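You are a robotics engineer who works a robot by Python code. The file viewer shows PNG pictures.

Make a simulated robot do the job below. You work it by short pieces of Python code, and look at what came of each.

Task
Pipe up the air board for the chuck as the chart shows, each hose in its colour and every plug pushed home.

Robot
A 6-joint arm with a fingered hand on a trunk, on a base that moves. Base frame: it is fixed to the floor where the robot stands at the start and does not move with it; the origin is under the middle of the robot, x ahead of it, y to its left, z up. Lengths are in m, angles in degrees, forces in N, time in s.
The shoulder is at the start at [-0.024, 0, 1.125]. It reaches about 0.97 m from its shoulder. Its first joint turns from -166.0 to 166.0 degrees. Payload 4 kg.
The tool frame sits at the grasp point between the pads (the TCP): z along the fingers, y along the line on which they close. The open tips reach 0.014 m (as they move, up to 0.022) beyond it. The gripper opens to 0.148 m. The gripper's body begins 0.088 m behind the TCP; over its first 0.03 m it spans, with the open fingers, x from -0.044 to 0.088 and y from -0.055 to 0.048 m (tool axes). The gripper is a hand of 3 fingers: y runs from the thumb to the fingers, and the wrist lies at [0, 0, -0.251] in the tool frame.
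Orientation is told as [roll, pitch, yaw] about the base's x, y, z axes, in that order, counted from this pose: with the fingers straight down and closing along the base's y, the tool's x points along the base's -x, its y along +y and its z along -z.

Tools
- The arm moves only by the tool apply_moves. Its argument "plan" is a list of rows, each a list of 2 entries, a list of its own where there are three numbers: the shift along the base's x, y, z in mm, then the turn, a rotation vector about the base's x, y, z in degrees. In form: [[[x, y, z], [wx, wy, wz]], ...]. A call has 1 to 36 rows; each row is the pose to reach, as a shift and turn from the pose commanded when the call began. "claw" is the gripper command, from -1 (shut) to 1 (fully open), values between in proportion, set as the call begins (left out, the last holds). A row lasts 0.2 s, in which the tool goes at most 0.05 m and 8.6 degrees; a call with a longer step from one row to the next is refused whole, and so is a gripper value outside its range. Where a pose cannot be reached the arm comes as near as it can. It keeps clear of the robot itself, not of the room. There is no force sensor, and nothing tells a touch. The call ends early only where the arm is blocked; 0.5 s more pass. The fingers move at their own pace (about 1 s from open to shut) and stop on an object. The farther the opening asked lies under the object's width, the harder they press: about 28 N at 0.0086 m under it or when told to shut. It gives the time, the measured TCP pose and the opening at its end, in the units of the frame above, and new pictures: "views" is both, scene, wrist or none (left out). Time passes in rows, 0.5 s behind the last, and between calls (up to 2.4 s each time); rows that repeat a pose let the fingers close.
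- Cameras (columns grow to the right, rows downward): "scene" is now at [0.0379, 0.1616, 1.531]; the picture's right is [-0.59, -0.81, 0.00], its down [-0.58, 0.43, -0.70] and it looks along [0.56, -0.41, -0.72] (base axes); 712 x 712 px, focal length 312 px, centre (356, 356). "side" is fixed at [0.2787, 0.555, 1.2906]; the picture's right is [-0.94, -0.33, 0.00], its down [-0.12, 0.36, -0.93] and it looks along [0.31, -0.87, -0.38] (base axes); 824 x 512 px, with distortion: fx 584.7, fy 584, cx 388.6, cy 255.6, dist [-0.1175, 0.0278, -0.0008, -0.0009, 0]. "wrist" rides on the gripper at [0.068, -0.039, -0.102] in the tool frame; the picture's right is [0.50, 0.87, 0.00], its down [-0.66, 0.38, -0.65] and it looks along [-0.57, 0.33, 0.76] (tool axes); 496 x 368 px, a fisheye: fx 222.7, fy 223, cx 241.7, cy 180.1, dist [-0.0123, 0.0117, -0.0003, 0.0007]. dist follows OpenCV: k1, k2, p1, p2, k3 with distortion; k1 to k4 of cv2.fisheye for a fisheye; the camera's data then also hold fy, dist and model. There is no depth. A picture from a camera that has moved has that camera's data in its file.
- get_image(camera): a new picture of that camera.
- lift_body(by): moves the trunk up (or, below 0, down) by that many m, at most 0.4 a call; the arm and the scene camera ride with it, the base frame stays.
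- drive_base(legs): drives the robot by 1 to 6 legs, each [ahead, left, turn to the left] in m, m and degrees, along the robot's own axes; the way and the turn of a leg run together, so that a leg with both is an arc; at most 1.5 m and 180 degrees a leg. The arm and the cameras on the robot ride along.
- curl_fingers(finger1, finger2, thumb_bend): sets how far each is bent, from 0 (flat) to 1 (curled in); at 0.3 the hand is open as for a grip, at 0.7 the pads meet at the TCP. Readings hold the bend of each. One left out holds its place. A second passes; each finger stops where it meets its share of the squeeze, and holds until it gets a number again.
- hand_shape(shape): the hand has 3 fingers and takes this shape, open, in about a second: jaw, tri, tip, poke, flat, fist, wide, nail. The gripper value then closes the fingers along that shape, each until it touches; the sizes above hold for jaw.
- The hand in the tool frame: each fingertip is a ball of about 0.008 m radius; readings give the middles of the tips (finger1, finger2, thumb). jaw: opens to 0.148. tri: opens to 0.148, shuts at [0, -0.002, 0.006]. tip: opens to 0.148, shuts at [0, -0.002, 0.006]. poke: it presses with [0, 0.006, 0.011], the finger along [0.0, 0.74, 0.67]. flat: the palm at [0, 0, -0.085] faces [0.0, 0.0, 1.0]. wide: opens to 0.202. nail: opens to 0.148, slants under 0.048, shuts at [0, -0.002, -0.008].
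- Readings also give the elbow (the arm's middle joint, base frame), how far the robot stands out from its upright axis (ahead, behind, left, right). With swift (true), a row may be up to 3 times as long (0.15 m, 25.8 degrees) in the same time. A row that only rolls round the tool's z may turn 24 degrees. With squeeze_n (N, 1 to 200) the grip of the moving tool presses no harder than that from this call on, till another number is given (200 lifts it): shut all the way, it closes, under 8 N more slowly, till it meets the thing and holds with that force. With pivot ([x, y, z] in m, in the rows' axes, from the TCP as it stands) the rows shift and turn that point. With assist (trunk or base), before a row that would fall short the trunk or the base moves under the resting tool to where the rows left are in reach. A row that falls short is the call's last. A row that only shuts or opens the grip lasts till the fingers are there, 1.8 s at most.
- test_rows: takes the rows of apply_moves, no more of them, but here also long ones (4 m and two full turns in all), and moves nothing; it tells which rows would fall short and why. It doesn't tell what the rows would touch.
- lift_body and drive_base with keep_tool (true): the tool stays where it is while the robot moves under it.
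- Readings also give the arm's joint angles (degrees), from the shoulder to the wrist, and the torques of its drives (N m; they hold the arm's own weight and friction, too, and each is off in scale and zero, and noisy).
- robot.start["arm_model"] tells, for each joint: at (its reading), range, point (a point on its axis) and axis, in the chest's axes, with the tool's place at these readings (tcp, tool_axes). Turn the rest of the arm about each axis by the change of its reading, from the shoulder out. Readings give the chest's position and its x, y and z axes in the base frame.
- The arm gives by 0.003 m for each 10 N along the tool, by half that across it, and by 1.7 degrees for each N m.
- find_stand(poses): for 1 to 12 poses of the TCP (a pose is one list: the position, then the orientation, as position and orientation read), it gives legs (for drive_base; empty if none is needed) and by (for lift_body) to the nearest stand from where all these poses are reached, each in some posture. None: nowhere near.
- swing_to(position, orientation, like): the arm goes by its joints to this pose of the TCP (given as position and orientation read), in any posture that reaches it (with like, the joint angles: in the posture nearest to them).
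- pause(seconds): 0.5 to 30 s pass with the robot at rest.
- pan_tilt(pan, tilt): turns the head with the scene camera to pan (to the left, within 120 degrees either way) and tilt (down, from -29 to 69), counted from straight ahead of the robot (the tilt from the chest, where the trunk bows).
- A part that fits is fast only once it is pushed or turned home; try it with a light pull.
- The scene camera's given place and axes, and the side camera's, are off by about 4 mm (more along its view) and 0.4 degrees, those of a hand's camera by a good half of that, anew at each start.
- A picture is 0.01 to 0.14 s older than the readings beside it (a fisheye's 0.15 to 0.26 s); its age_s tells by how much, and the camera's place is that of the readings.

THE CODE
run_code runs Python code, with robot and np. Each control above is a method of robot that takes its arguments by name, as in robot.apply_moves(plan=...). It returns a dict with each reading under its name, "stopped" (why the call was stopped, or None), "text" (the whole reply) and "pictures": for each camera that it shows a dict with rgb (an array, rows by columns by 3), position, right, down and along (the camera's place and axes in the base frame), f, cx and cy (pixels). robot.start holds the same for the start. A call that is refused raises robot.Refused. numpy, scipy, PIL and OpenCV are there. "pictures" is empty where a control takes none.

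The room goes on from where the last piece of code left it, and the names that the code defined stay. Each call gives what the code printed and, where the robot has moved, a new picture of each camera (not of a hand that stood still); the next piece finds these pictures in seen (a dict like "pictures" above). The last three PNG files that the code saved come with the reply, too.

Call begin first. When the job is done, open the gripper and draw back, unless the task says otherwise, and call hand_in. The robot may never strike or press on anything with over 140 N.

Request:
begin()

```text
The code runs in /workdir/runs/start0.
clock: 0.0
position: [0.1698, -0.3003, 1.1093]
orientation: [0.0, 0.0, 0.0]
opening: 0.1477
shape: jaw
bend: [0.3, 0.3, 0.3]
fingertips: [[0.0703, 0.0414, 0.0063], [-0.0704, 0.0414, 0.0058], [-0.0004, -0.0819, 0.0058]]
joint angles: [61.7, -3.6, 0.0, 119.8, 7.7, 60.4, -155.3]
joint torques: [1.53, -7.67, 0.02, -7.45, -0.13, 0.11, 0.07]
elbow: [0.0334, -0.0125, 1.4969]
trunk travel left (down, up): [-0.275, 0.042]
robot x, y, heading: [-0.002, 0.0046, 0.1]
stands out: [0.26, 0.278, 0.36, 0.392]
chest position: [-0.054, 0.0009, 1.1295]
chest axes: [[0.9912, 0.0, -0.1322], [0.0, 1.0, 0.0], [0.1322, 0.0, 0.9912]]
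head pan, tilt: [-36.4, 45.8]
at 0 s; pictures: scene, wrist, side
```

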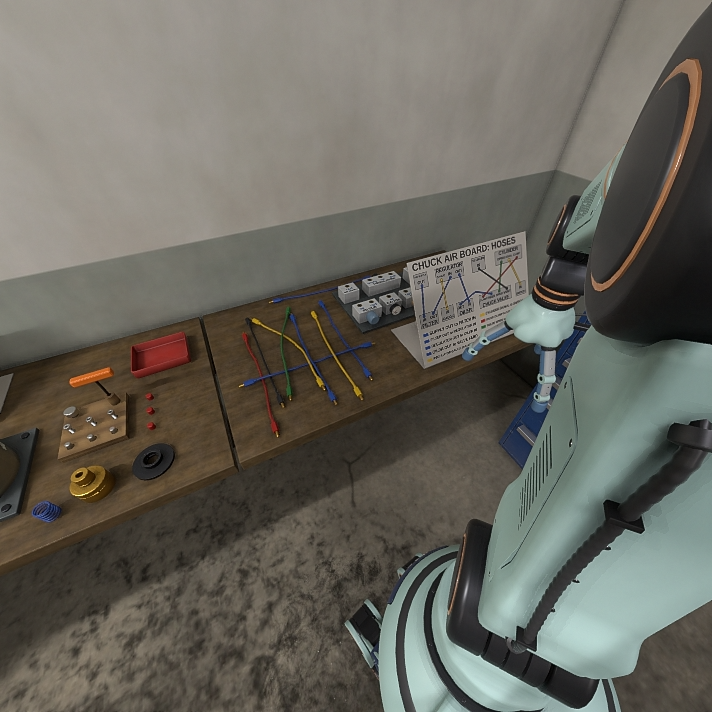

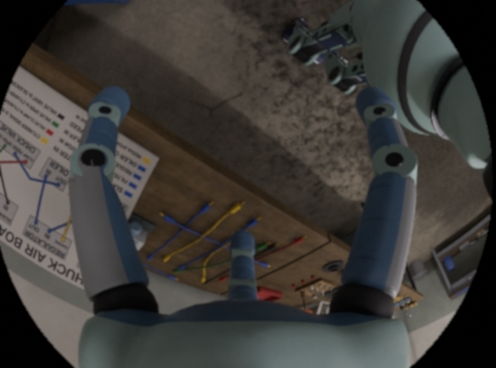

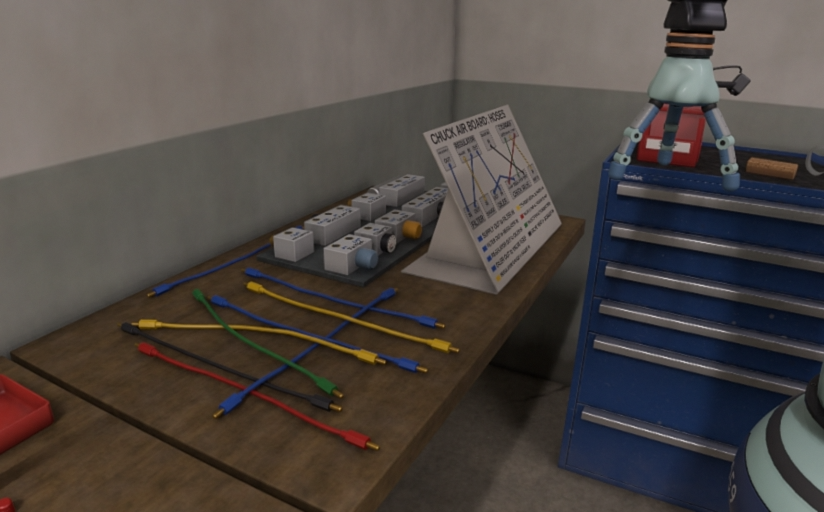

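```python
import numpy as np, cv2
from PIL import Image
s=robot.start
for k,v in s.items():
    if k not in('pictures','text'): print(k,v)
for c,p in s['pictures'].items():
    print(c,{k:v for k,v in p.items() if k!='rgb'})
def crop(p,x0,y0,x1,y1,sc,name):
    rgb=p['rgb'] if isinstance(p,dict) else p
    im=Image.fromarray(rgb[y0:y1,x0:x1]).resize((int((x1-x0)*sc),int((y1-y0)*sc)),Image.LANCZOS); im.save(name)
crop(s['pictures']['scene'],320,220,540,380,5,'a.png')
crop(s['pictures']['side'],240,90,600,310,3.5,'b.png')
import time
```

```text
stopped None
clock 0.0
position [0.1698, -0.3003, 1.1093]
orientation [0.0, 0.0, 0.0]
opening 0.1477
shape jaw
bend [0.3, 0.3, 0.3]
fingertips [[0.0703, 0.0414, 0.0063], [-0.0704, 0.0414, 0.0058], [-0.0004, -0.0819, 0.0058]]
joint angles [61.7, -3.6, 0.0, 119.8, 7.7, 60.4, -155.3]
joint torques [1.53, -7.67, 0.02, -7.45, -0.13, 0.11, 0.07]
elbow [0.0334, -0.0125, 1.4969]
trunk travel left (down, up) [-0.275, 0.042]
robot x, y, heading [-0.002, 0.0046, 0.1]
stands out [0.26, 0.278, 0.36, 0.392]
chest position [-0.054, 0.0009, 1.1295]
chest axes [[0.9912, 0.0, -0.1322], [0.0, 1.0, 0.0], [0.1322, 0.0, 0.9912]]
head pan, tilt [-36.4, 45.8]
arm_model {'at': [61.71, -3.56, 0.0, 119.76, 7.71, 60.4, -155.33], 'range': [[-164.0, 164.0], [-84.0, 118.0], [0.0, 0.0], [2.0, 147.0], [-164.0, 164.0], [-115.0, 115.0], [-172.0, 172.0]], 'point': [[0.03, 0.0, -0.1675], [0.03, 0.0, 0.0], [0.0267, 0.0061, 0.1121], [0.037, -0.013, 0.376], [0.092, -0.1151, 0.3613], [0.1919, -0.3008, 0.2575], [0.2012, -0.3008, 0.1882]], 'axis': [[0.0, 0.0, -1.0], [0.8805, 0.474, 0.0], [0.0, 0.0, 0.0], [0.8805, 0.474, 0.0], [0.4253, -0.79, -0.4416], [0.9007, 0.4175, 0.1204], [0.1325, 0.0001, -0.9912]], 'slides': [False, False, False, False, False, False, False], 'tcp': [0.2251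, -0.3008, 0.0091], 'tool_axes': [[-0.9912, -0.0001, -0.1325], [-0.0002, 1.0, 0.0], [0.1325, 0.0001, -0.9912]]}
scene {'position': array([0.0379, 0.1616, 1.531 ]), 'right': array([-0.5929, -0.8053,  0.    ]), 'down': array([-0.5778,  0.4254, -0.6966]), 'along': array([ 0.561 , -0.413 , -0.7175]), 'f': 312.1, 'cx': 356.0, 'cy': 356.0, 'age_s': 0.048}
wrist {'position': array([ 0.1025, -0.3399,  1.2105]), 'right': array([-5.010e-01,  8.655e-01, -2.000e-04]), 'down': array([0.6546, 0.3791, 0.654 ]), 'along': array([ 0.5661,  0.3275, -0.7565]), 'f': 222.7, 'cx': 241.7, 'cy': 180.1, 'fy': 223.0, 'dist': array([-0.0123,  0.0117, -0.0003,  0.0007]), 'model': 'fisheye', 'age_s': 0.219}
side {'position': array([0.2787, 0.555 , 1.2906]), 'right': array([-0.9439, -0.3303,  0.    ]), 'down': array([-0.1247,  0.3564, -0.926 ]), 'along': array([ 0.3058, -0.874 , -0.3776]), 'f': 584.7, 'cx': 388.6, 'cy': 255.6, 'fy': 584.0, 'dist': array([-0.1175,  0.0278, -0.0008, -0.0009,  0.    ]), 'model': 'radial', 'age_s': 0.028}
at 0 s; pictures: a.png, b.png
```

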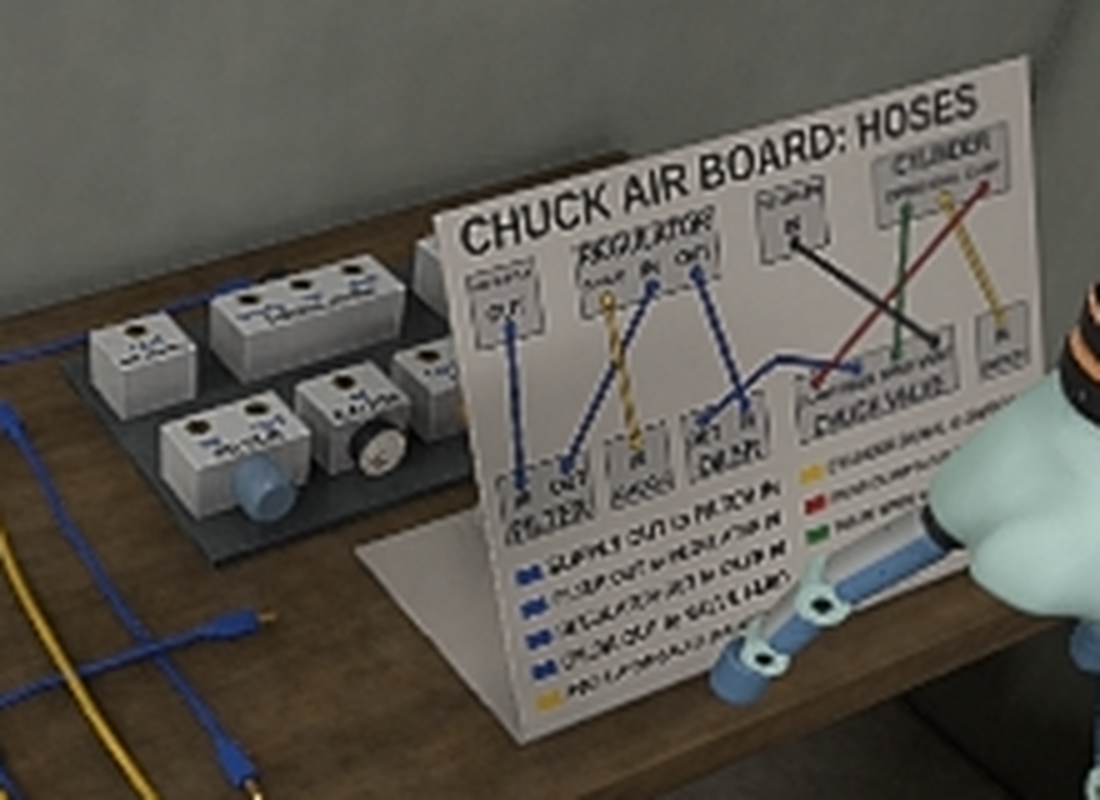

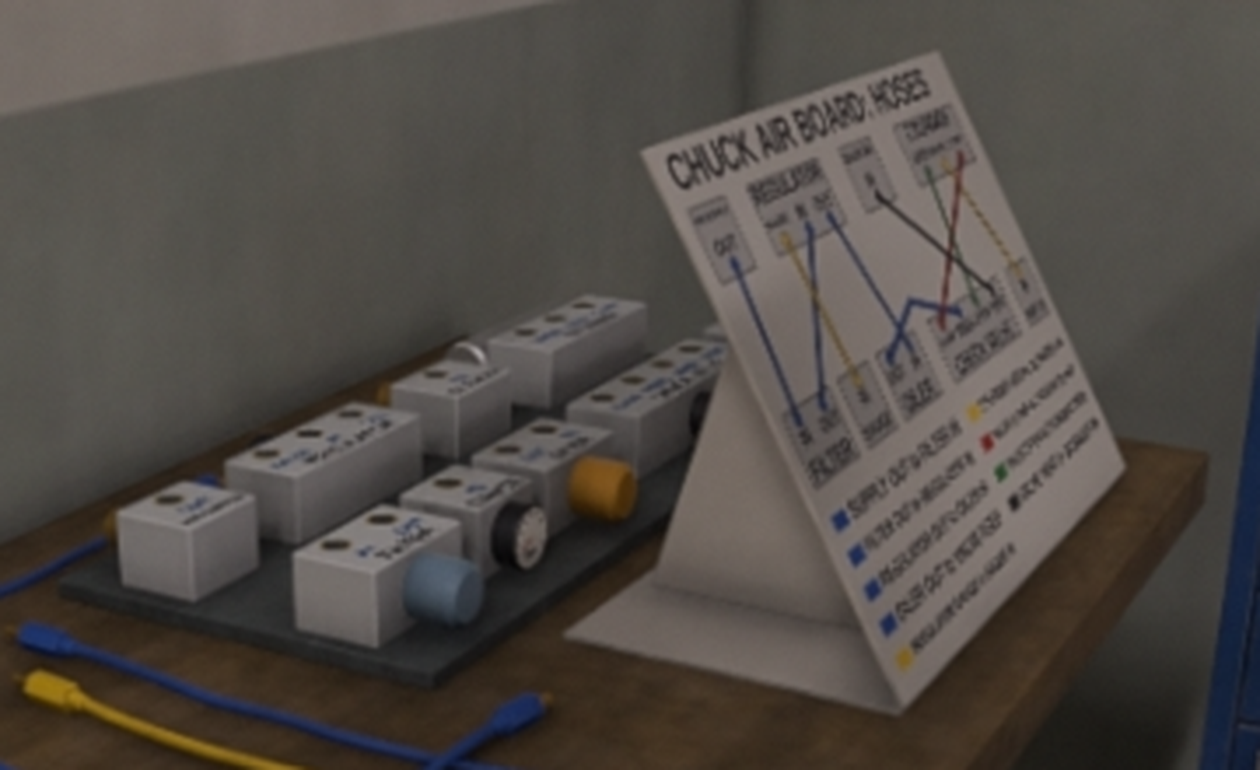

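```python
lib = r'''
import numpy as np, cv2, time
from PIL import Image, ImageDraw
from scipy.spatial.transform import Rotation as Rot
np.set_printoptions(precision=4,suppress=True,linewidth=160)
def camR(p): return np.array([p['right'],p['down'],p['along']],float)
def ray(p,u,v):
    fx=p['f']; fy=p.get('fy',fx); m=p.get('model')
    K=np.array([[fx,0,p['cx']],[0,fy,p['cy']],[0,0,1.]])
    if m=='fisheye':
        xd=(u-p['cx'])/fx; yd=(v-p['cy'])/fy; td=np.hypot(xd,yd); t=td; k=p['dist']
        for i in range(12):
            t=td/(1+k[0]*t**2+k[1]*t**4+k[2]*t**6+k[3]*t**8)
        d=np.array([np.sin(t)*xd/max(td,1e-9),np.sin(t)*yd/max(td,1e-9),np.cos(t)])
    elif m=='radial':
        q=cv2.undistortPoints(np.array([[[u,v]]],float),K,np.array(p['dist'],float))[0,0]; d=np.array([q[0],q[1],1.])
    else: d=np.array([(u-p['cx'])/fx,(v-p['cy'])/fy,1.])
    d=camR(p).T@d
    return np.array(p['position'],float),d/np.linalg.norm(d)
def proj(p,X):
    X=np.asarray(X,float); one=X.ndim==1; X=np.atleast_2d(X)
    c=(X-np.array(p['position']))@camR(p).T
    fx=p['f']; fy=p.get('fy',fx); m=p.get('model')
    if m=='fisheye':
        r=np.hypot(c[:,0],c[:,1]); t=np.arctan2(r,c[:,2]); k=p['dist']
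        td=t*(1+k[0]*t**2+k[1]*t**4+k[2]*t**6+k[3]*t**8); x=c[:,0]/np.maximum(r,1e-9)*td; y=c[:,1]/np.maximum(r,1e-9)*td
    else:
        x=c[:,0]/c[:,2]; y=c[:,1]/c[:,2]
        if m=='radial':
            k1,k2,p1,p2,k3=p['dist']; r2=x*x+y*y; g=1+k1*r2+k2*r2**2+k3*r2**3
            x,y=x*g+2*p1*x*y+p2*(r2+2*x*x), y*g+p1*(r2+2*y*y)+2*p2*x*y
    o=np.stack([fx*x+p['cx'],fy*y+p['cy']],1)
    return o[0] if one else o
def onz(p,u,v,z):
    o,d=ray(p,u,v); return o+d*(z-o[2])/d[2]
def tri(obs):
    A=np.zeros((3,3));b=np.zeros(3);rs=[]
    for p,u,v in obs:
        o,d=ray(p,u,v);M=np.eye(3)-np.outer(d,d);A+=M;b+=M@o;rs.append((o,M))
    X=np.linalg.solve(A,b); return X,np.array([np.linalg.norm(M@(X-o)) for o,M in rs])
def crop(p,x0,y0,x1,y1,sc,name,gain=1.0,grid=0):
    rgb=p['rgb'] if isinstance(p,dict) else p
    a=np.clip(rgb[y0:y1,x0:x1].astype(float)*gain,0,255).astype(np.uint8)
    im=Image.fromarray(a).resize((int((x1-x0)*sc),int((y1-y0)*sc)),Image.BICUBIC)
    if grid:
        d=ImageDraw.Draw(im)
        for x in range((x0//grid+1)*grid,x1,grid):
            X=(x-x0+.5)*sc; d.line([X,0,X,8],fill=(255,255,0)); d.text((X+2,8),str(x),fill=(255,255,0))
        for y in range((y0//grid+1)*grid,y1,grid):
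            Y=(y-y0+.5)*sc; d.line([0,Y,8,Y],fill=(255,255,0)); d.text((10,Y-4),str(y),fill=(255,255,0))
    if name: im.save(name)
    return im
R0=np.diag([-1.,1.,-1.])
def o2R(o): return Rot.from_euler('xyz',o,degrees=True).as_matrix()@R0
def R2o(R): return Rot.from_matrix(R@R0.T).as_euler('xyz',degrees=True)
'''
open('lib.py','w').write(lib); exec(lib)
S0=s['pictures']['scene']; D0=s['pictures']['side']; W0=s['pictures']['wrist']
def a(x,y): return (S0,320+x/5-.5,220+y/5-.5)
def b(x,y): return (D0,240+x/3.5-.5,90+y/3.5-.5)
pts={'supply':(a(136,329),b(169,499)),'filt_in':(a(199,427),b(336,545)),'filt_out':(a(257,409),b(381,519)),'gauge':(a(344,382),b(447,483)),
'reg1':(a(248,300),b(266,454)),'reg3':(a(352,270),b(351,414)),'chartTL':(a(436,214),b(642,150)),'chartTR':(a(1026,56),b(938,51)),'chartBL':(a(524,743),b(899,712)),'chartfoot':(a(356,550),b(565,635)),'boardFL':(a(218,565),b(436,683)),
'tabFL':((S0,238,467),(D0,360,500)),'redtip':((S0,277,437),(D0,379,448)),'bluetip':((S0,238,387),(D0,214,418)),'blue2':((S0,268,302),(D0,147,295))}
for k,v in pts.items(): print(k,*tri(v))
```

```text
supply [ 0.8085 -0.368   0.9166] [0.0051 0.0051]
filt_in [ 0.695  -0.3377  0.9146] [0.0042 0.0042]
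filt_out [ 0.6879 -0.3801  0.9147] [0.0042 0.0042]
gauge [ 0.6762 -0.4457  0.9149] [0.0047 0.0047]
reg1 [ 0.7916 -0.454   0.9167] [0.0048 0.0048]
reg3 [ 0.7754 -0.5382  0.9181] [0.0055 0.0055]
chartTL [ 0.5477 -0.378   1.1194] [0.0043 0.0043]
chartTR [ 0.4685 -0.777   1.1228] [0.0067 0.0067]
chartBL [ 0.4041 -0.3548  0.857 ] [0.0035 0.0035]
chartfoot [ 0.5864 -0.3843  0.8605] [0.0044 0.0044]
boardFL [ 0.6267 -0.3021  0.8624] [0.004 0.004]
tabFL [0.4305 0.1894 0.8861] [0.0046 0.0046]
redtip [0.4536 0.0885 0.8638] [0.001 0.001]
bluetip [0.6527 0.1056 0.8638] [0.0018 0.0018]
blue2 [ 0.9461 -0.1242  0.8714] [0.004 0.004]
at 0 s; pictures: none, as the robot has not moved
```

```python
ims=[]
P={}
for pan,tilt in [(0,69),(-100,45),(70,55)]:
    r=robot.pan_tilt(pan=pan,tilt=tilt); P[(pan,tilt)]=r['pictures']['scene']; ims.append(r['pictures']['scene']['rgb'])
    print(r['pictures']['scene']['position'])
for i,im in enumerate(ims): Image.fromarray(im).save(f'p{i}.png')
r=robot.pan_tilt(pan=-10,tilt=45)
print(r['text'])
```

```text
[0.0287 0.2099 1.5031]
[-0.042   0.129   1.5321]
[-0.0029  0.2784  1.5186]
clock: 8.5
position: [0.1698, -0.3003, 1.1093]
orientation: [0.0, 0.0, 0.0]
opening: 0.1477
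shape: jaw
bend: [0.3, 0.3, 0.3]
fingertips: [[0.0703, 0.0414, 0.0063], [-0.0704, 0.0414, 0.0058], [-0.0004, -0.0819, 0.0058]]
joint angles: [61.7, -3.6, 0.0, 119.8, 7.7, 60.4, -155.3]
joint torques: [1.44, -7.5, -0.06, -7.49, -0.1, 0.07, 0.04]
elbow: [0.0334, -0.0125, 1.4969]
trunk travel left (down, up): [-0.275, 0.042]
robot x, y, heading: [-0.002, 0.0046, 0.1]
stands out: [0.26, 0.278, 0.348, 0.392]
chest position: [-0.054, 0.0009, 1.1295]
chest axes: [[0.9912, 0.0, -0.1322], [0.0, 1.0, 0.0], [0.1322, 0.0, 0.9912]]
head pan, tilt: [-10.1, 44.9]
at 8 s; pictures: scene, wrist, side, p0.png, p1.png, p2.png
```

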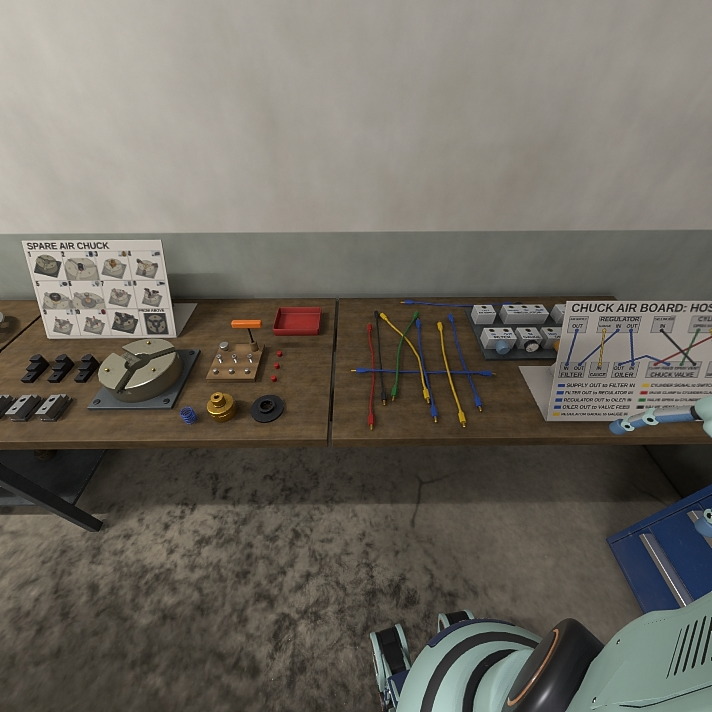

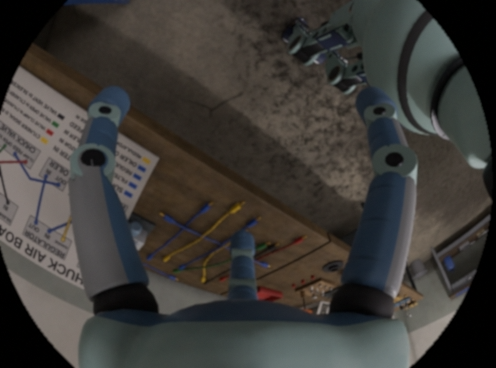

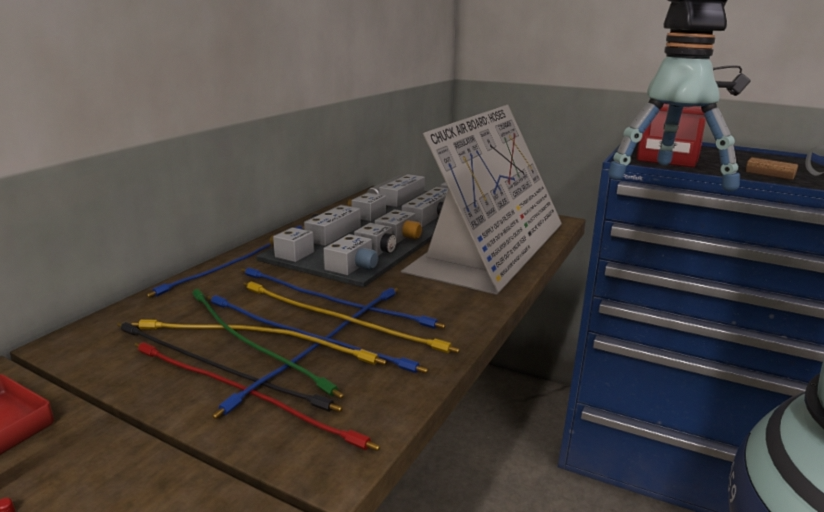

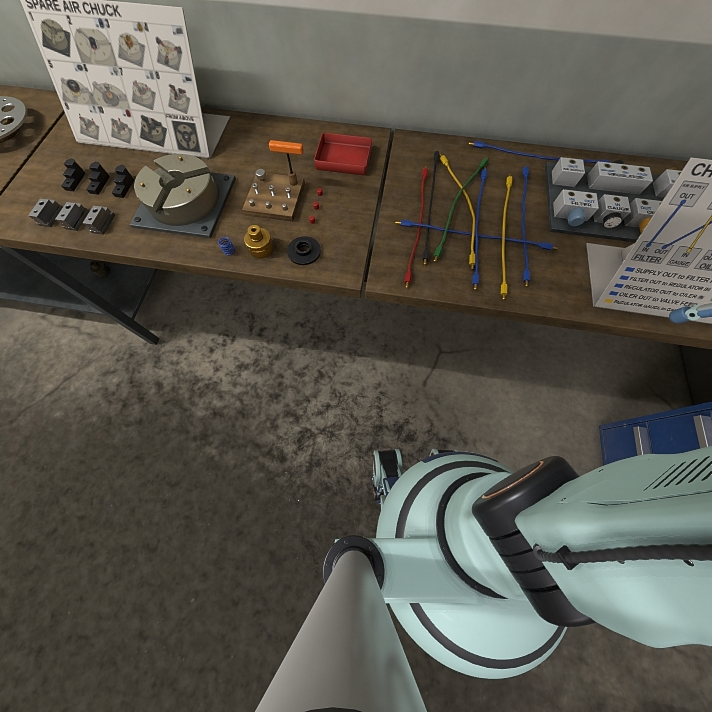

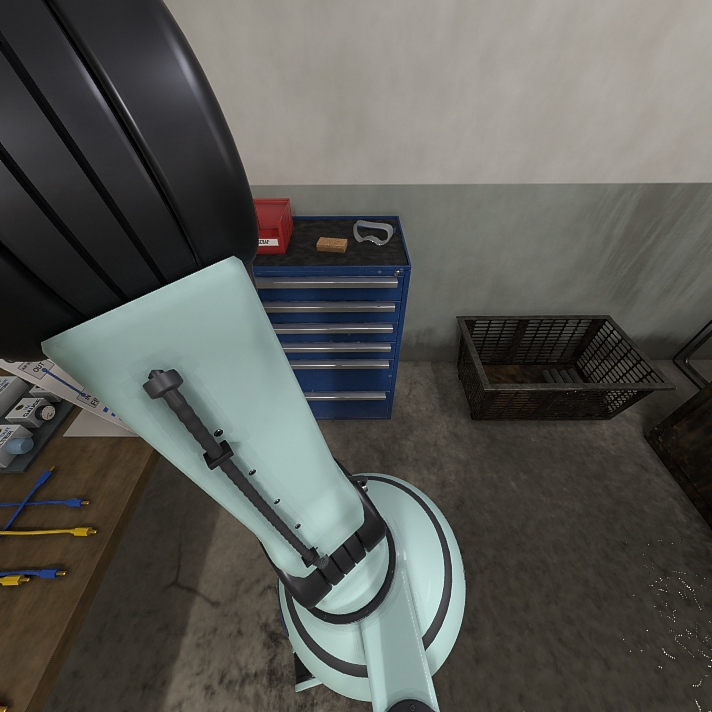

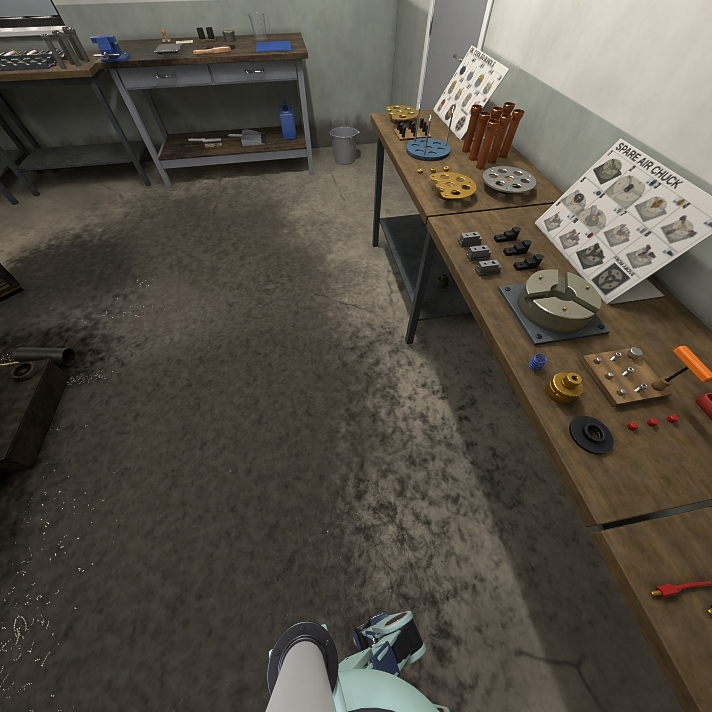

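```python
S1=seen['scene']; 
for uv in [(340,441),(700,441),(338,299),(610,296),(0,443)]:
    print(uv,onz(S1,*uv,0.857))
p=P[(-100,45)]
print('cab',tri([(p,411,265),(S0,0,0)])[0])
print('cab floor',onz(p,391,418,0),onz(p,312,418,0),onz(S1,607,540,0),onz(D0,560,468,0))
print('table corner',onz(D0,586,219,0.857),onz(D0,13,352,0.857))
def topview(p,z,u0,u1,v0,v1,res,ang,gain=1.3):
    c,s_=np.cos(np.radians(ang)),np.sin(np.radians(ang))
    us=np.arange(u1,u0,-res); vs=np.arange(v1,v0,-res)
    U,V=np.meshgrid(us,vs,indexing='ij')
    X=np.stack([c*U-s_*V,s_*U+c*V,np.full_like(U,z)],-1).reshape(-1,3)
    q=proj(p,X).astype(np.float32).reshape(len(us),len(vs),2)
    im=cv2.remap(p['rgb'],q[...,0],q[...,1],cv2.INTER_CUBIC)
    return np.clip(im*gain,0,255).astype(np.uint8)
Image.fromarray(topview(P[(0,69)],0.862,0.35,1.0,-0.45,0.35,0.0007,-10)).save('a.png')
crop(S1,540,290,712,430,6,'b.png')
```

```text
(340, 441) [0.4411 0.1656 0.857 ]
(700, 441) [ 0.2893 -0.6873  0.857 ]
(338, 299) [1.0291 0.0904 0.857 ]
(610, 296) [ 0.8678 -0.9282  0.857 ]
(0, 443) [0.5784 0.9678 0.857 ]
cab [-0.0332  0.1561  1.5366]
cab floor [-0.4194 -0.8434  0.    ] [ 0.0311 -0.9229 -0.    ] [ 0.2523 -0.9537  0.    ] [ 0.2335 -0.9433  0.    ]
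table corner [ 0.2655 -0.8184  0.857 ] [1.0204 0.0811 0.857 ]
at 8 s; pictures: a.png, b.png
```

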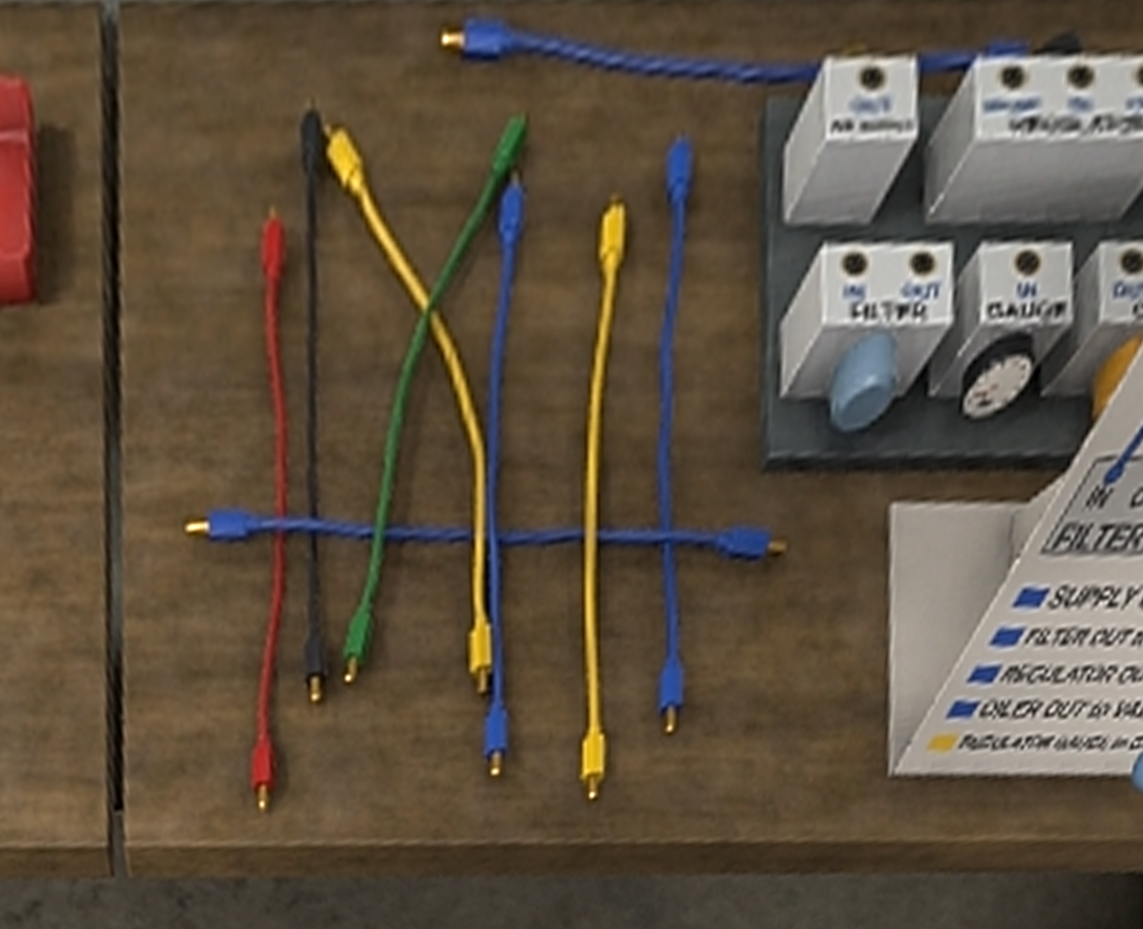

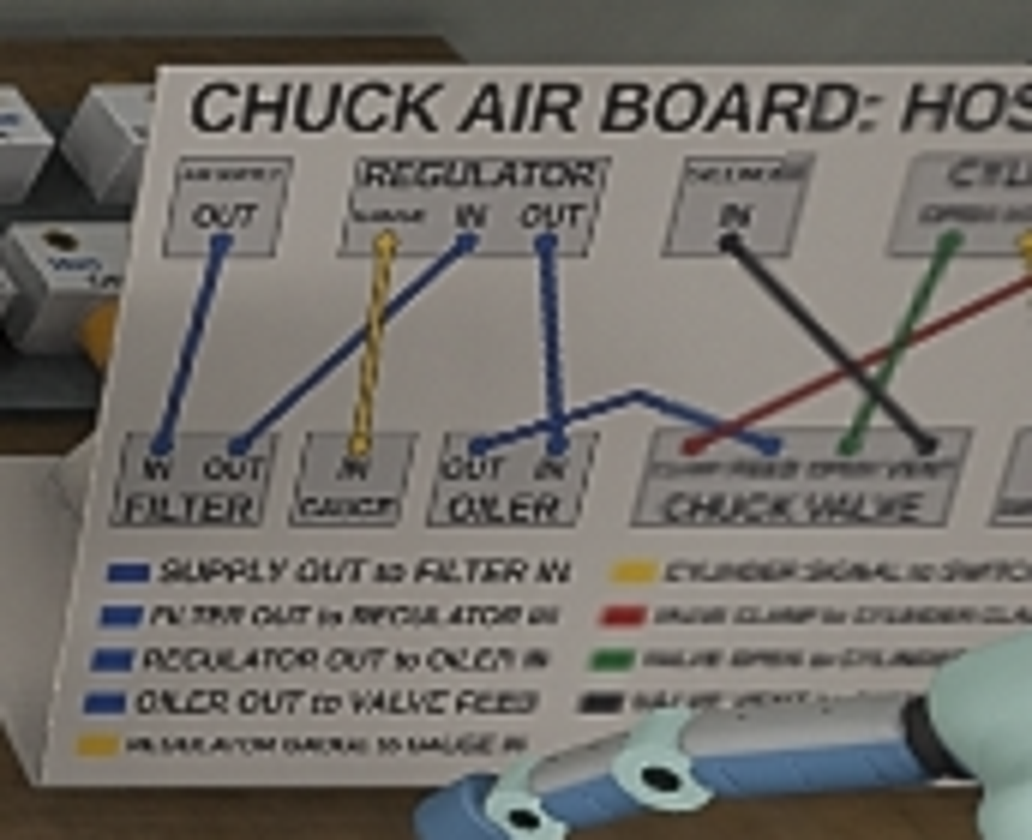

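```python
lib2 = r'''
AM=robot.start['arm_model']
JI=[0,1,3,4,5,6]
AT=np.array(AM['at']); RNG=np.array(AM['range']); PT=np.array(AM['point']); AX=np.array(AM['axis'])
def rotm(ax,deg):
    ax=np.asarray(ax,float); return Rot.from_rotvec(ax/np.linalg.norm(ax)*np.radians(deg)).as_matrix()
def fk_chest(q,links=False):
    R=np.eye(3); t=np.zeros(3); pts=[];axs=[]
    for j in JI:
        pts.append(R@PT[j]+t); axs.append(R@AX[j]/np.linalg.norm(AX[j]))
        Rj=rotm(AX[j],q[j]-AT[j]); tj=PT[j]-Rj@PT[j]
        t=R@tj+t; R=R@Rj
    p=R@np.array(AM['tcp'])+t; Rt=R@np.array(AM['tool_axes']).T
    return (p,Rt,np.array(pts),np.array(axs)) if links else (p,Rt)
def chest(r): return np.array(r['chest position']),np.array(r['chest axes']).T
def fk(q,ch):
    p,R=fk_chest(q); return ch[0]+ch[1]@p, ch[1]@R
def ik(p,R,q0,ch,it=60):
    pc=ch[1].T@(np.asarray(p)-ch[0]); Rc=ch[1].T@R; q=np.array(q0,float)
    for i in range(it):
        pp,RR,pts,axs=fk_chest(q,True)
        e=np.r_[pc-pp,0.25*Rot.from_matrix(Rc@RR.T).as_rotvec()]
        if np.linalg.norm(e)<2e-4: break
        J=np.r_[np.cross(axs,pp-pts).T,0.25*axs.T]
        dq=np.degrees(J.T@np.linalg.solve(J@J.T+1e-4*np.eye(6),e)); m=np.abs(dq).max()
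        if m>25: dq*=25/m
        q[JI]+=dq; q=np.clip(q,RNG[:,0],RNG[:,1])
    return q,np.linalg.norm(e)
BA=-10.0
RB=rotm([0,0,1],BA)
def B2W(b): return np.asarray(b,float)@RB.T
def W2B(w): return np.asarray(w,float)@RB
class St: pass
st=St()
def upd(r,cmd=None):
    st.r=r; st.p=np.array(r['position']); st.R=o2R(r['orientation']); st.q=np.array(r['joint angles'])
    if cmd is None: st.cp=st.p.copy(); st.cR=st.R.copy()
    else: st.cp,st.cR=cmd
    return r
def show(r=None):
    r=r or st.r
    print('t',r['clock'],'B',W2B(r['position']),'ori',r['orientation'],'open',r['opening'],'bend',r.get('bend'),'q',r['joint angles'],'stop',r['stopped'])
def interp(p0,R0_,p1,R1,step,ang,pivot=None):
    rv=Rot.from_matrix(R1@R0_.T).as_rotvec()
    piv=np.zeros(3) if pivot is None else np.asarray(pivot)
    a0=p0+R0_@piv; a1=p1+R1@piv
    n=max(1,int(np.ceil(max((np.linalg.norm(a1-a0)+np.linalg.norm(rv)*np.linalg.norm(piv))/step,np.degrees(np.linalg.norm(rv))/ang))))
    out=[]
    for i in range(1,n+1):
        R=Rot.from_rotvec(rv*i/n).as_matrix()@R0_; out.append((a0+(a1-a0)*i/n-R@piv,R))
    return out
def torows(poses):
    return [[list(map(float,(p-st.cp)*1000)),list(map(float,Rot.from_matrix(R@st.cR.T).as_rotvec(degrees=True)))] for p,R in poses]
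def runposes(poses,views=None,**kw):
    i=0
    while i<len(poses):
        n=0
        while i+n<len(poses) and n<36 and np.linalg.norm(Rot.from_matrix(poses[i+n][1]@st.cR.T).as_rotvec(degrees=True))<150: n+=1
        ch=poses[i:i+n]; i+=n
        k=dict(kw)
        if views and i>=len(poses): k['views']=views
        r=robot.apply_moves(plan=torows(ch),**k)
        err=np.linalg.norm(np.array(r['position'])-ch[-1][0]); ea=np.linalg.norm(Rot.from_matrix(o2R(r['orientation'])@ch[-1][1].T).as_rotvec(degrees=True))
        if r['stopped'] or err>0.012 or ea>5:
            print('STOP/ERR',r['stopped'],err,ea); upd(r); st.bad=True; return r
        upd(r,ch[-1]); st.bad=False
    return r
def path(wps,step=0.03,ang=7,pivot=None):
    poses=[]; p0,R0_=st.cp,st.cR
    for p,R in wps:
        p=p0 if p is None else np.asarray(p,float); R=R0_ if R is None else R
        poses+=interp(p0,R0_,p,R,step,ang,pivot); p0,R0_=p,R
    return poses
def goto(p=None,R=None,step=0.03,ang=7,hold=0,pivot=None,**kw):
    ps=path([(p,R)],step,ang,pivot); return runposes(ps+[ps[-1]]*hold,**kw)
def gopath(wps,step=0.03,ang=7,hold=0,pivot=None,**kw):
    ps=path(wps,step,ang,pivot); return runposes(ps+[ps[-1]]*hold,**kw)
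def checkposes(poses,q0=None,ch=None):
    q=st.q.copy() if q0 is None else np.array(q0,float); ch=ch or chest(st.r); qs=[];es=[]
    for p,R in poses:
        q,e=ik(p,R,q,ch); qs.append(q.copy()); es.append(e)
    return np.array(qs),np.array(es)
def pic(c):
    r=robot.get_image(camera=c); return r['pictures'][c]
'''
open('lib2.py','w').write(lib2); exec(lib2)
upd(r); print(fk(st.q,chest(r)))
R=o2R([0,0,-10]); p=B2W([0.45,0.03,1.10])
ps=path([(B2W([0.25,-0.1,1.11]),R),(p,R)])
qs,es=checkposes(ps); print(qs[::4],es.max())
print(robot.test_rows(plan=torows(ps))['text'])
```

```text
(array([ 0.1702, -0.2997,  1.1088]), array([[-1.    ,  0.0001,  0.0002],
       [ 0.0002,  1.    ,  0.0001],
       [-0.0002, -0.    , -1.    ]]))
[[  58.0901   -6.3746    0.      122.2914    7.4242   60.2561 -149.8932]
 [  38.8505  -15.186     0.      129.2456    5.487    60.1207 -123.0082]
 [  19.6539   -7.5812    0.      120.9956    2.956    59.456  -100.9945]
 [   8.4606    6.2676    0.      104.1173    1.2579   62.1014  -88.973 ]] 7.672193096746348e-06
every row is in reach
fingertips at the last pose, as now bent (base frame): [[0.386, 0.004, 1.093], [0.526, -0.021, 1.093], [0.435, -0.13, 1.093]]
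at 8 s; pictures: scene, wrist, side
```

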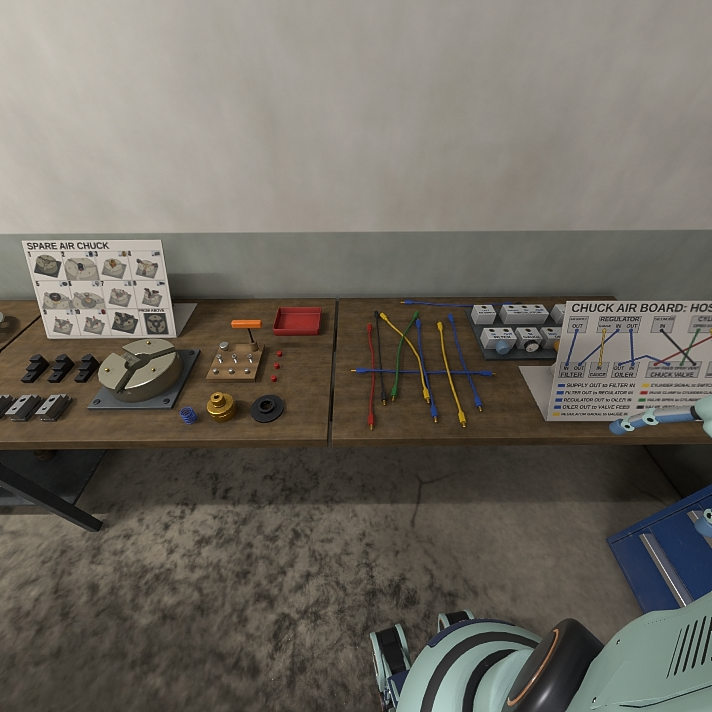

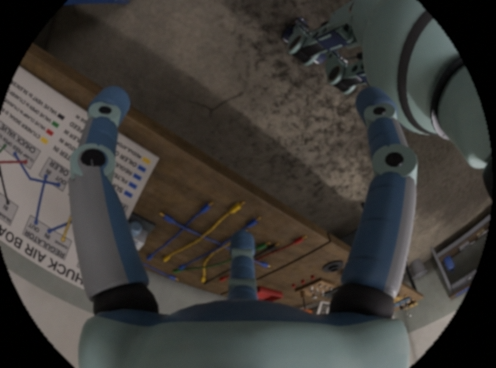

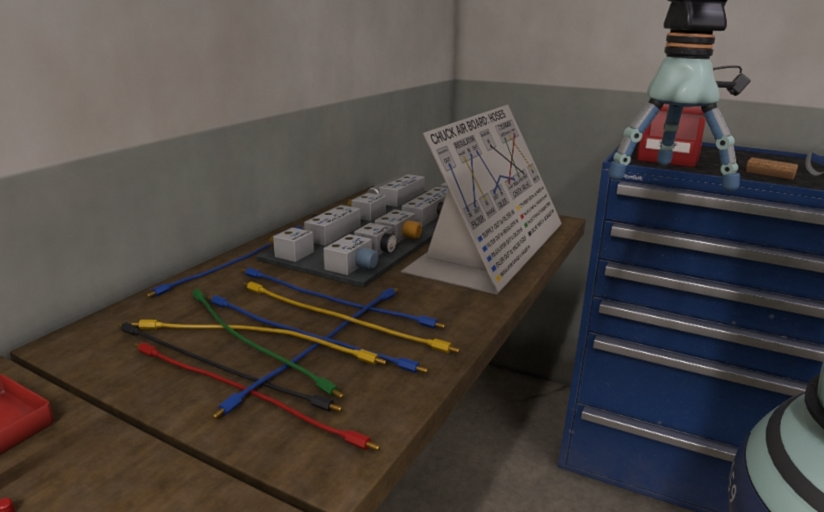

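```python
r=runposes(ps); show()
r=robot.pan_tilt(pan=-50,tilt=40); upd(r,(st.cp,st.cR)); S2=r['pictures']['scene']
crop(S2,330,230,560,420,5,'a.png')
r=goto(B2W([0.36,0.12,1.15]),hold=1); show()
r=robot.pan_tilt(pan=-45,tilt=40); upd(r,(st.cp,st.cR)); S3=r['pictures']['scene']
```

```text
t 11.7 B [0.4512 0.0301 1.0981] ori [0.0, 0.4, -9.9] open 0.1477 bend [0.3, 0.3, 0.3] q [6.3, 10.4, 0.0, 98.7, 1.0, 63.7, -86.7] stop None
t 14.6 B [0.3602 0.1204 1.1482] ori [0.0, 0.1, -9.9] open 0.1477 bend [0.3, 0.3, 0.3] q [-8.7, -2.6, 0.0, 107.5, -1.2, 67.6, -70.9] stop None
at 16 s; pictures: scene, wrist, side, a.png
```

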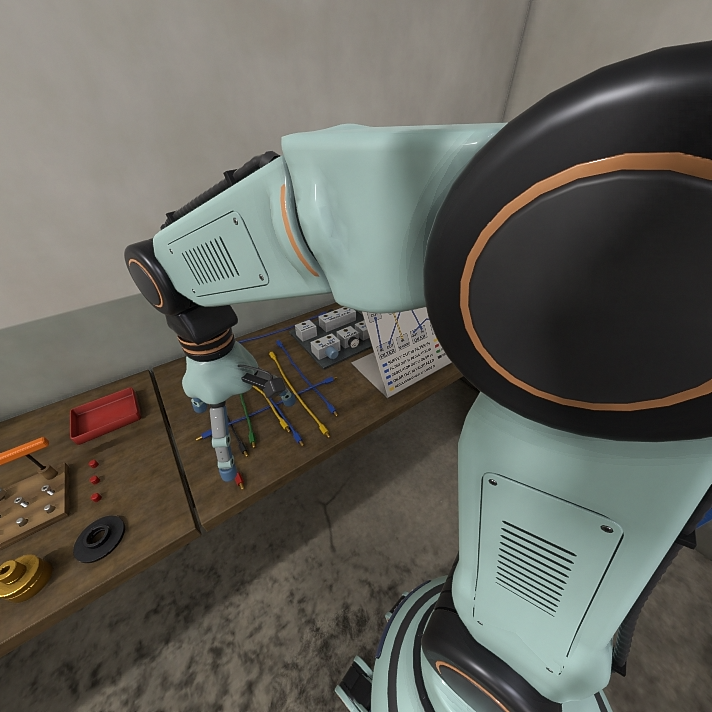

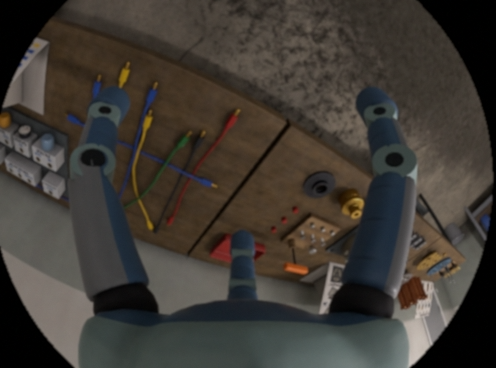

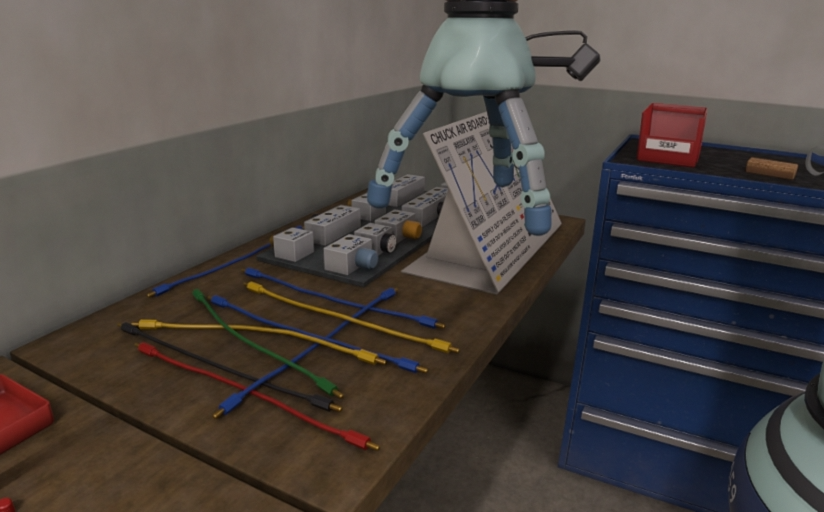

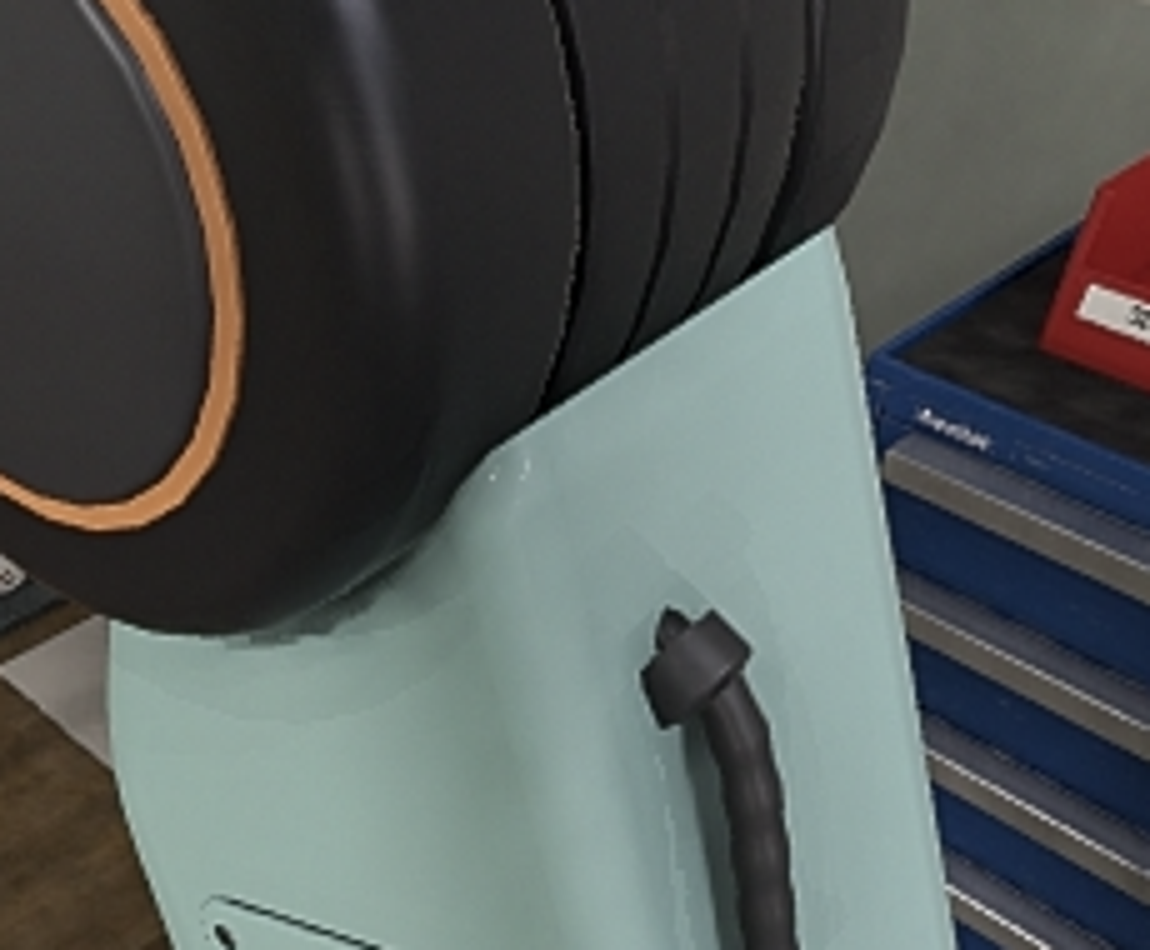

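```python
ims=[];ws=[]
def snap():
    d=pic('side'); w=pic('wrist'); ims.append(d['rgb'][0:260,350:620]); ws.append(w['rgb'])
for c in [0.5,0,-0.5,-0.7,-0.8,-0.9,-1]:
    r=goto(claw=c,hold=3); print(c,r['opening'],r['bend'],r['fingertips'])
    if c in(0,-0.7,-1): snap()
r=robot.hand_shape(shape='nail'); 
for c in [-0.3,-0.7,-1]:
    r=goto(claw=c,hold=3); print('nail',c,r['opening'],r['bend'],r['fingertips'],r['position'])
    snap()
Image.fromarray(np.vstack([np.hstack(ims[:3]),np.hstack(ims[3:])])).resize((1620,1040),Image.BICUBIC).save('a.png')
Image.fromarray(np.vstack([np.hstack(ws[:3]),np.hstack(ws[3:])])).save('b.png')
```

```text
0.5 0.1082 [0.4, 0.4, 0.41] [[0.0539, 0.0307, 0.0058], [-0.0538, 0.0316, 0.0063], [0.0002, -0.0626, 0.0052]]
0 0.0737 [0.5, 0.5, 0.5] [[0.0396, 0.0219, 0.006], [-0.0393, 0.0217, 0.0058], [0.0005, -0.0454, 0.0059]]
-0.5 0.0373 [0.6, 0.6, 0.6] [[0.0229, 0.0131, 0.0053], [-0.0237, 0.0128, 0.0067], [0.0004, -0.0271, 0.0058]]
-0.7 0.0229 [0.65, 0.65, 0.64] [[0.0152, 0.0086, 0.0059], [-0.0161, 0.0089, 0.0056], [-0.0003, -0.0192, 0.006]]
-0.8 0.0151 [0.66, 0.66, 0.66] [[0.013, 0.0066, 0.0056], [-0.0122, 0.0075, 0.0061], [-0.0001, -0.0149, 0.0065]]
-0.9 0.0074 [0.68, 0.68, 0.68] [[0.0102, 0.0063, 0.0052], [-0.0093, 0.0067, 0.0057], [-0.0002, -0.0122, 0.0066]]
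-1 0.0 [0.71, 0.71, 0.7] [[0.0047, 0.0029, 0.0066], [-0.005, 0.0028, 0.0055], [-0.0001, -0.005, 0.0047]]
nail -0.3 0.0512 [0.59, 0.59, 0.48] [[0.0297, 0.0168, -0.0057], [-0.0288, 0.017, -0.0065], [-0.0004, -0.0336, -0.0068]] [0.3753, 0.0559, 1.1483]
nail -0.7 0.0208 [0.7, 0.7, 0.57] [[0.0163, 0.0085, -0.0091], [-0.016, 0.0096, -0.0077], [-0.0004, -0.0186, -0.0077]] [0.3753, 0.0559, 1.1483]
nail -1 0.0004 [0.75, 0.75, 0.84] [[0.005, 0.0029, -0.0078], [-0.0047, 0.003, -0.0078], [0.0, -0.0059, -0.0089]] [0.3753, 0.0559, 1.1483]
at 35 s; pictures: scene, wrist, side, a.png, b.png
```

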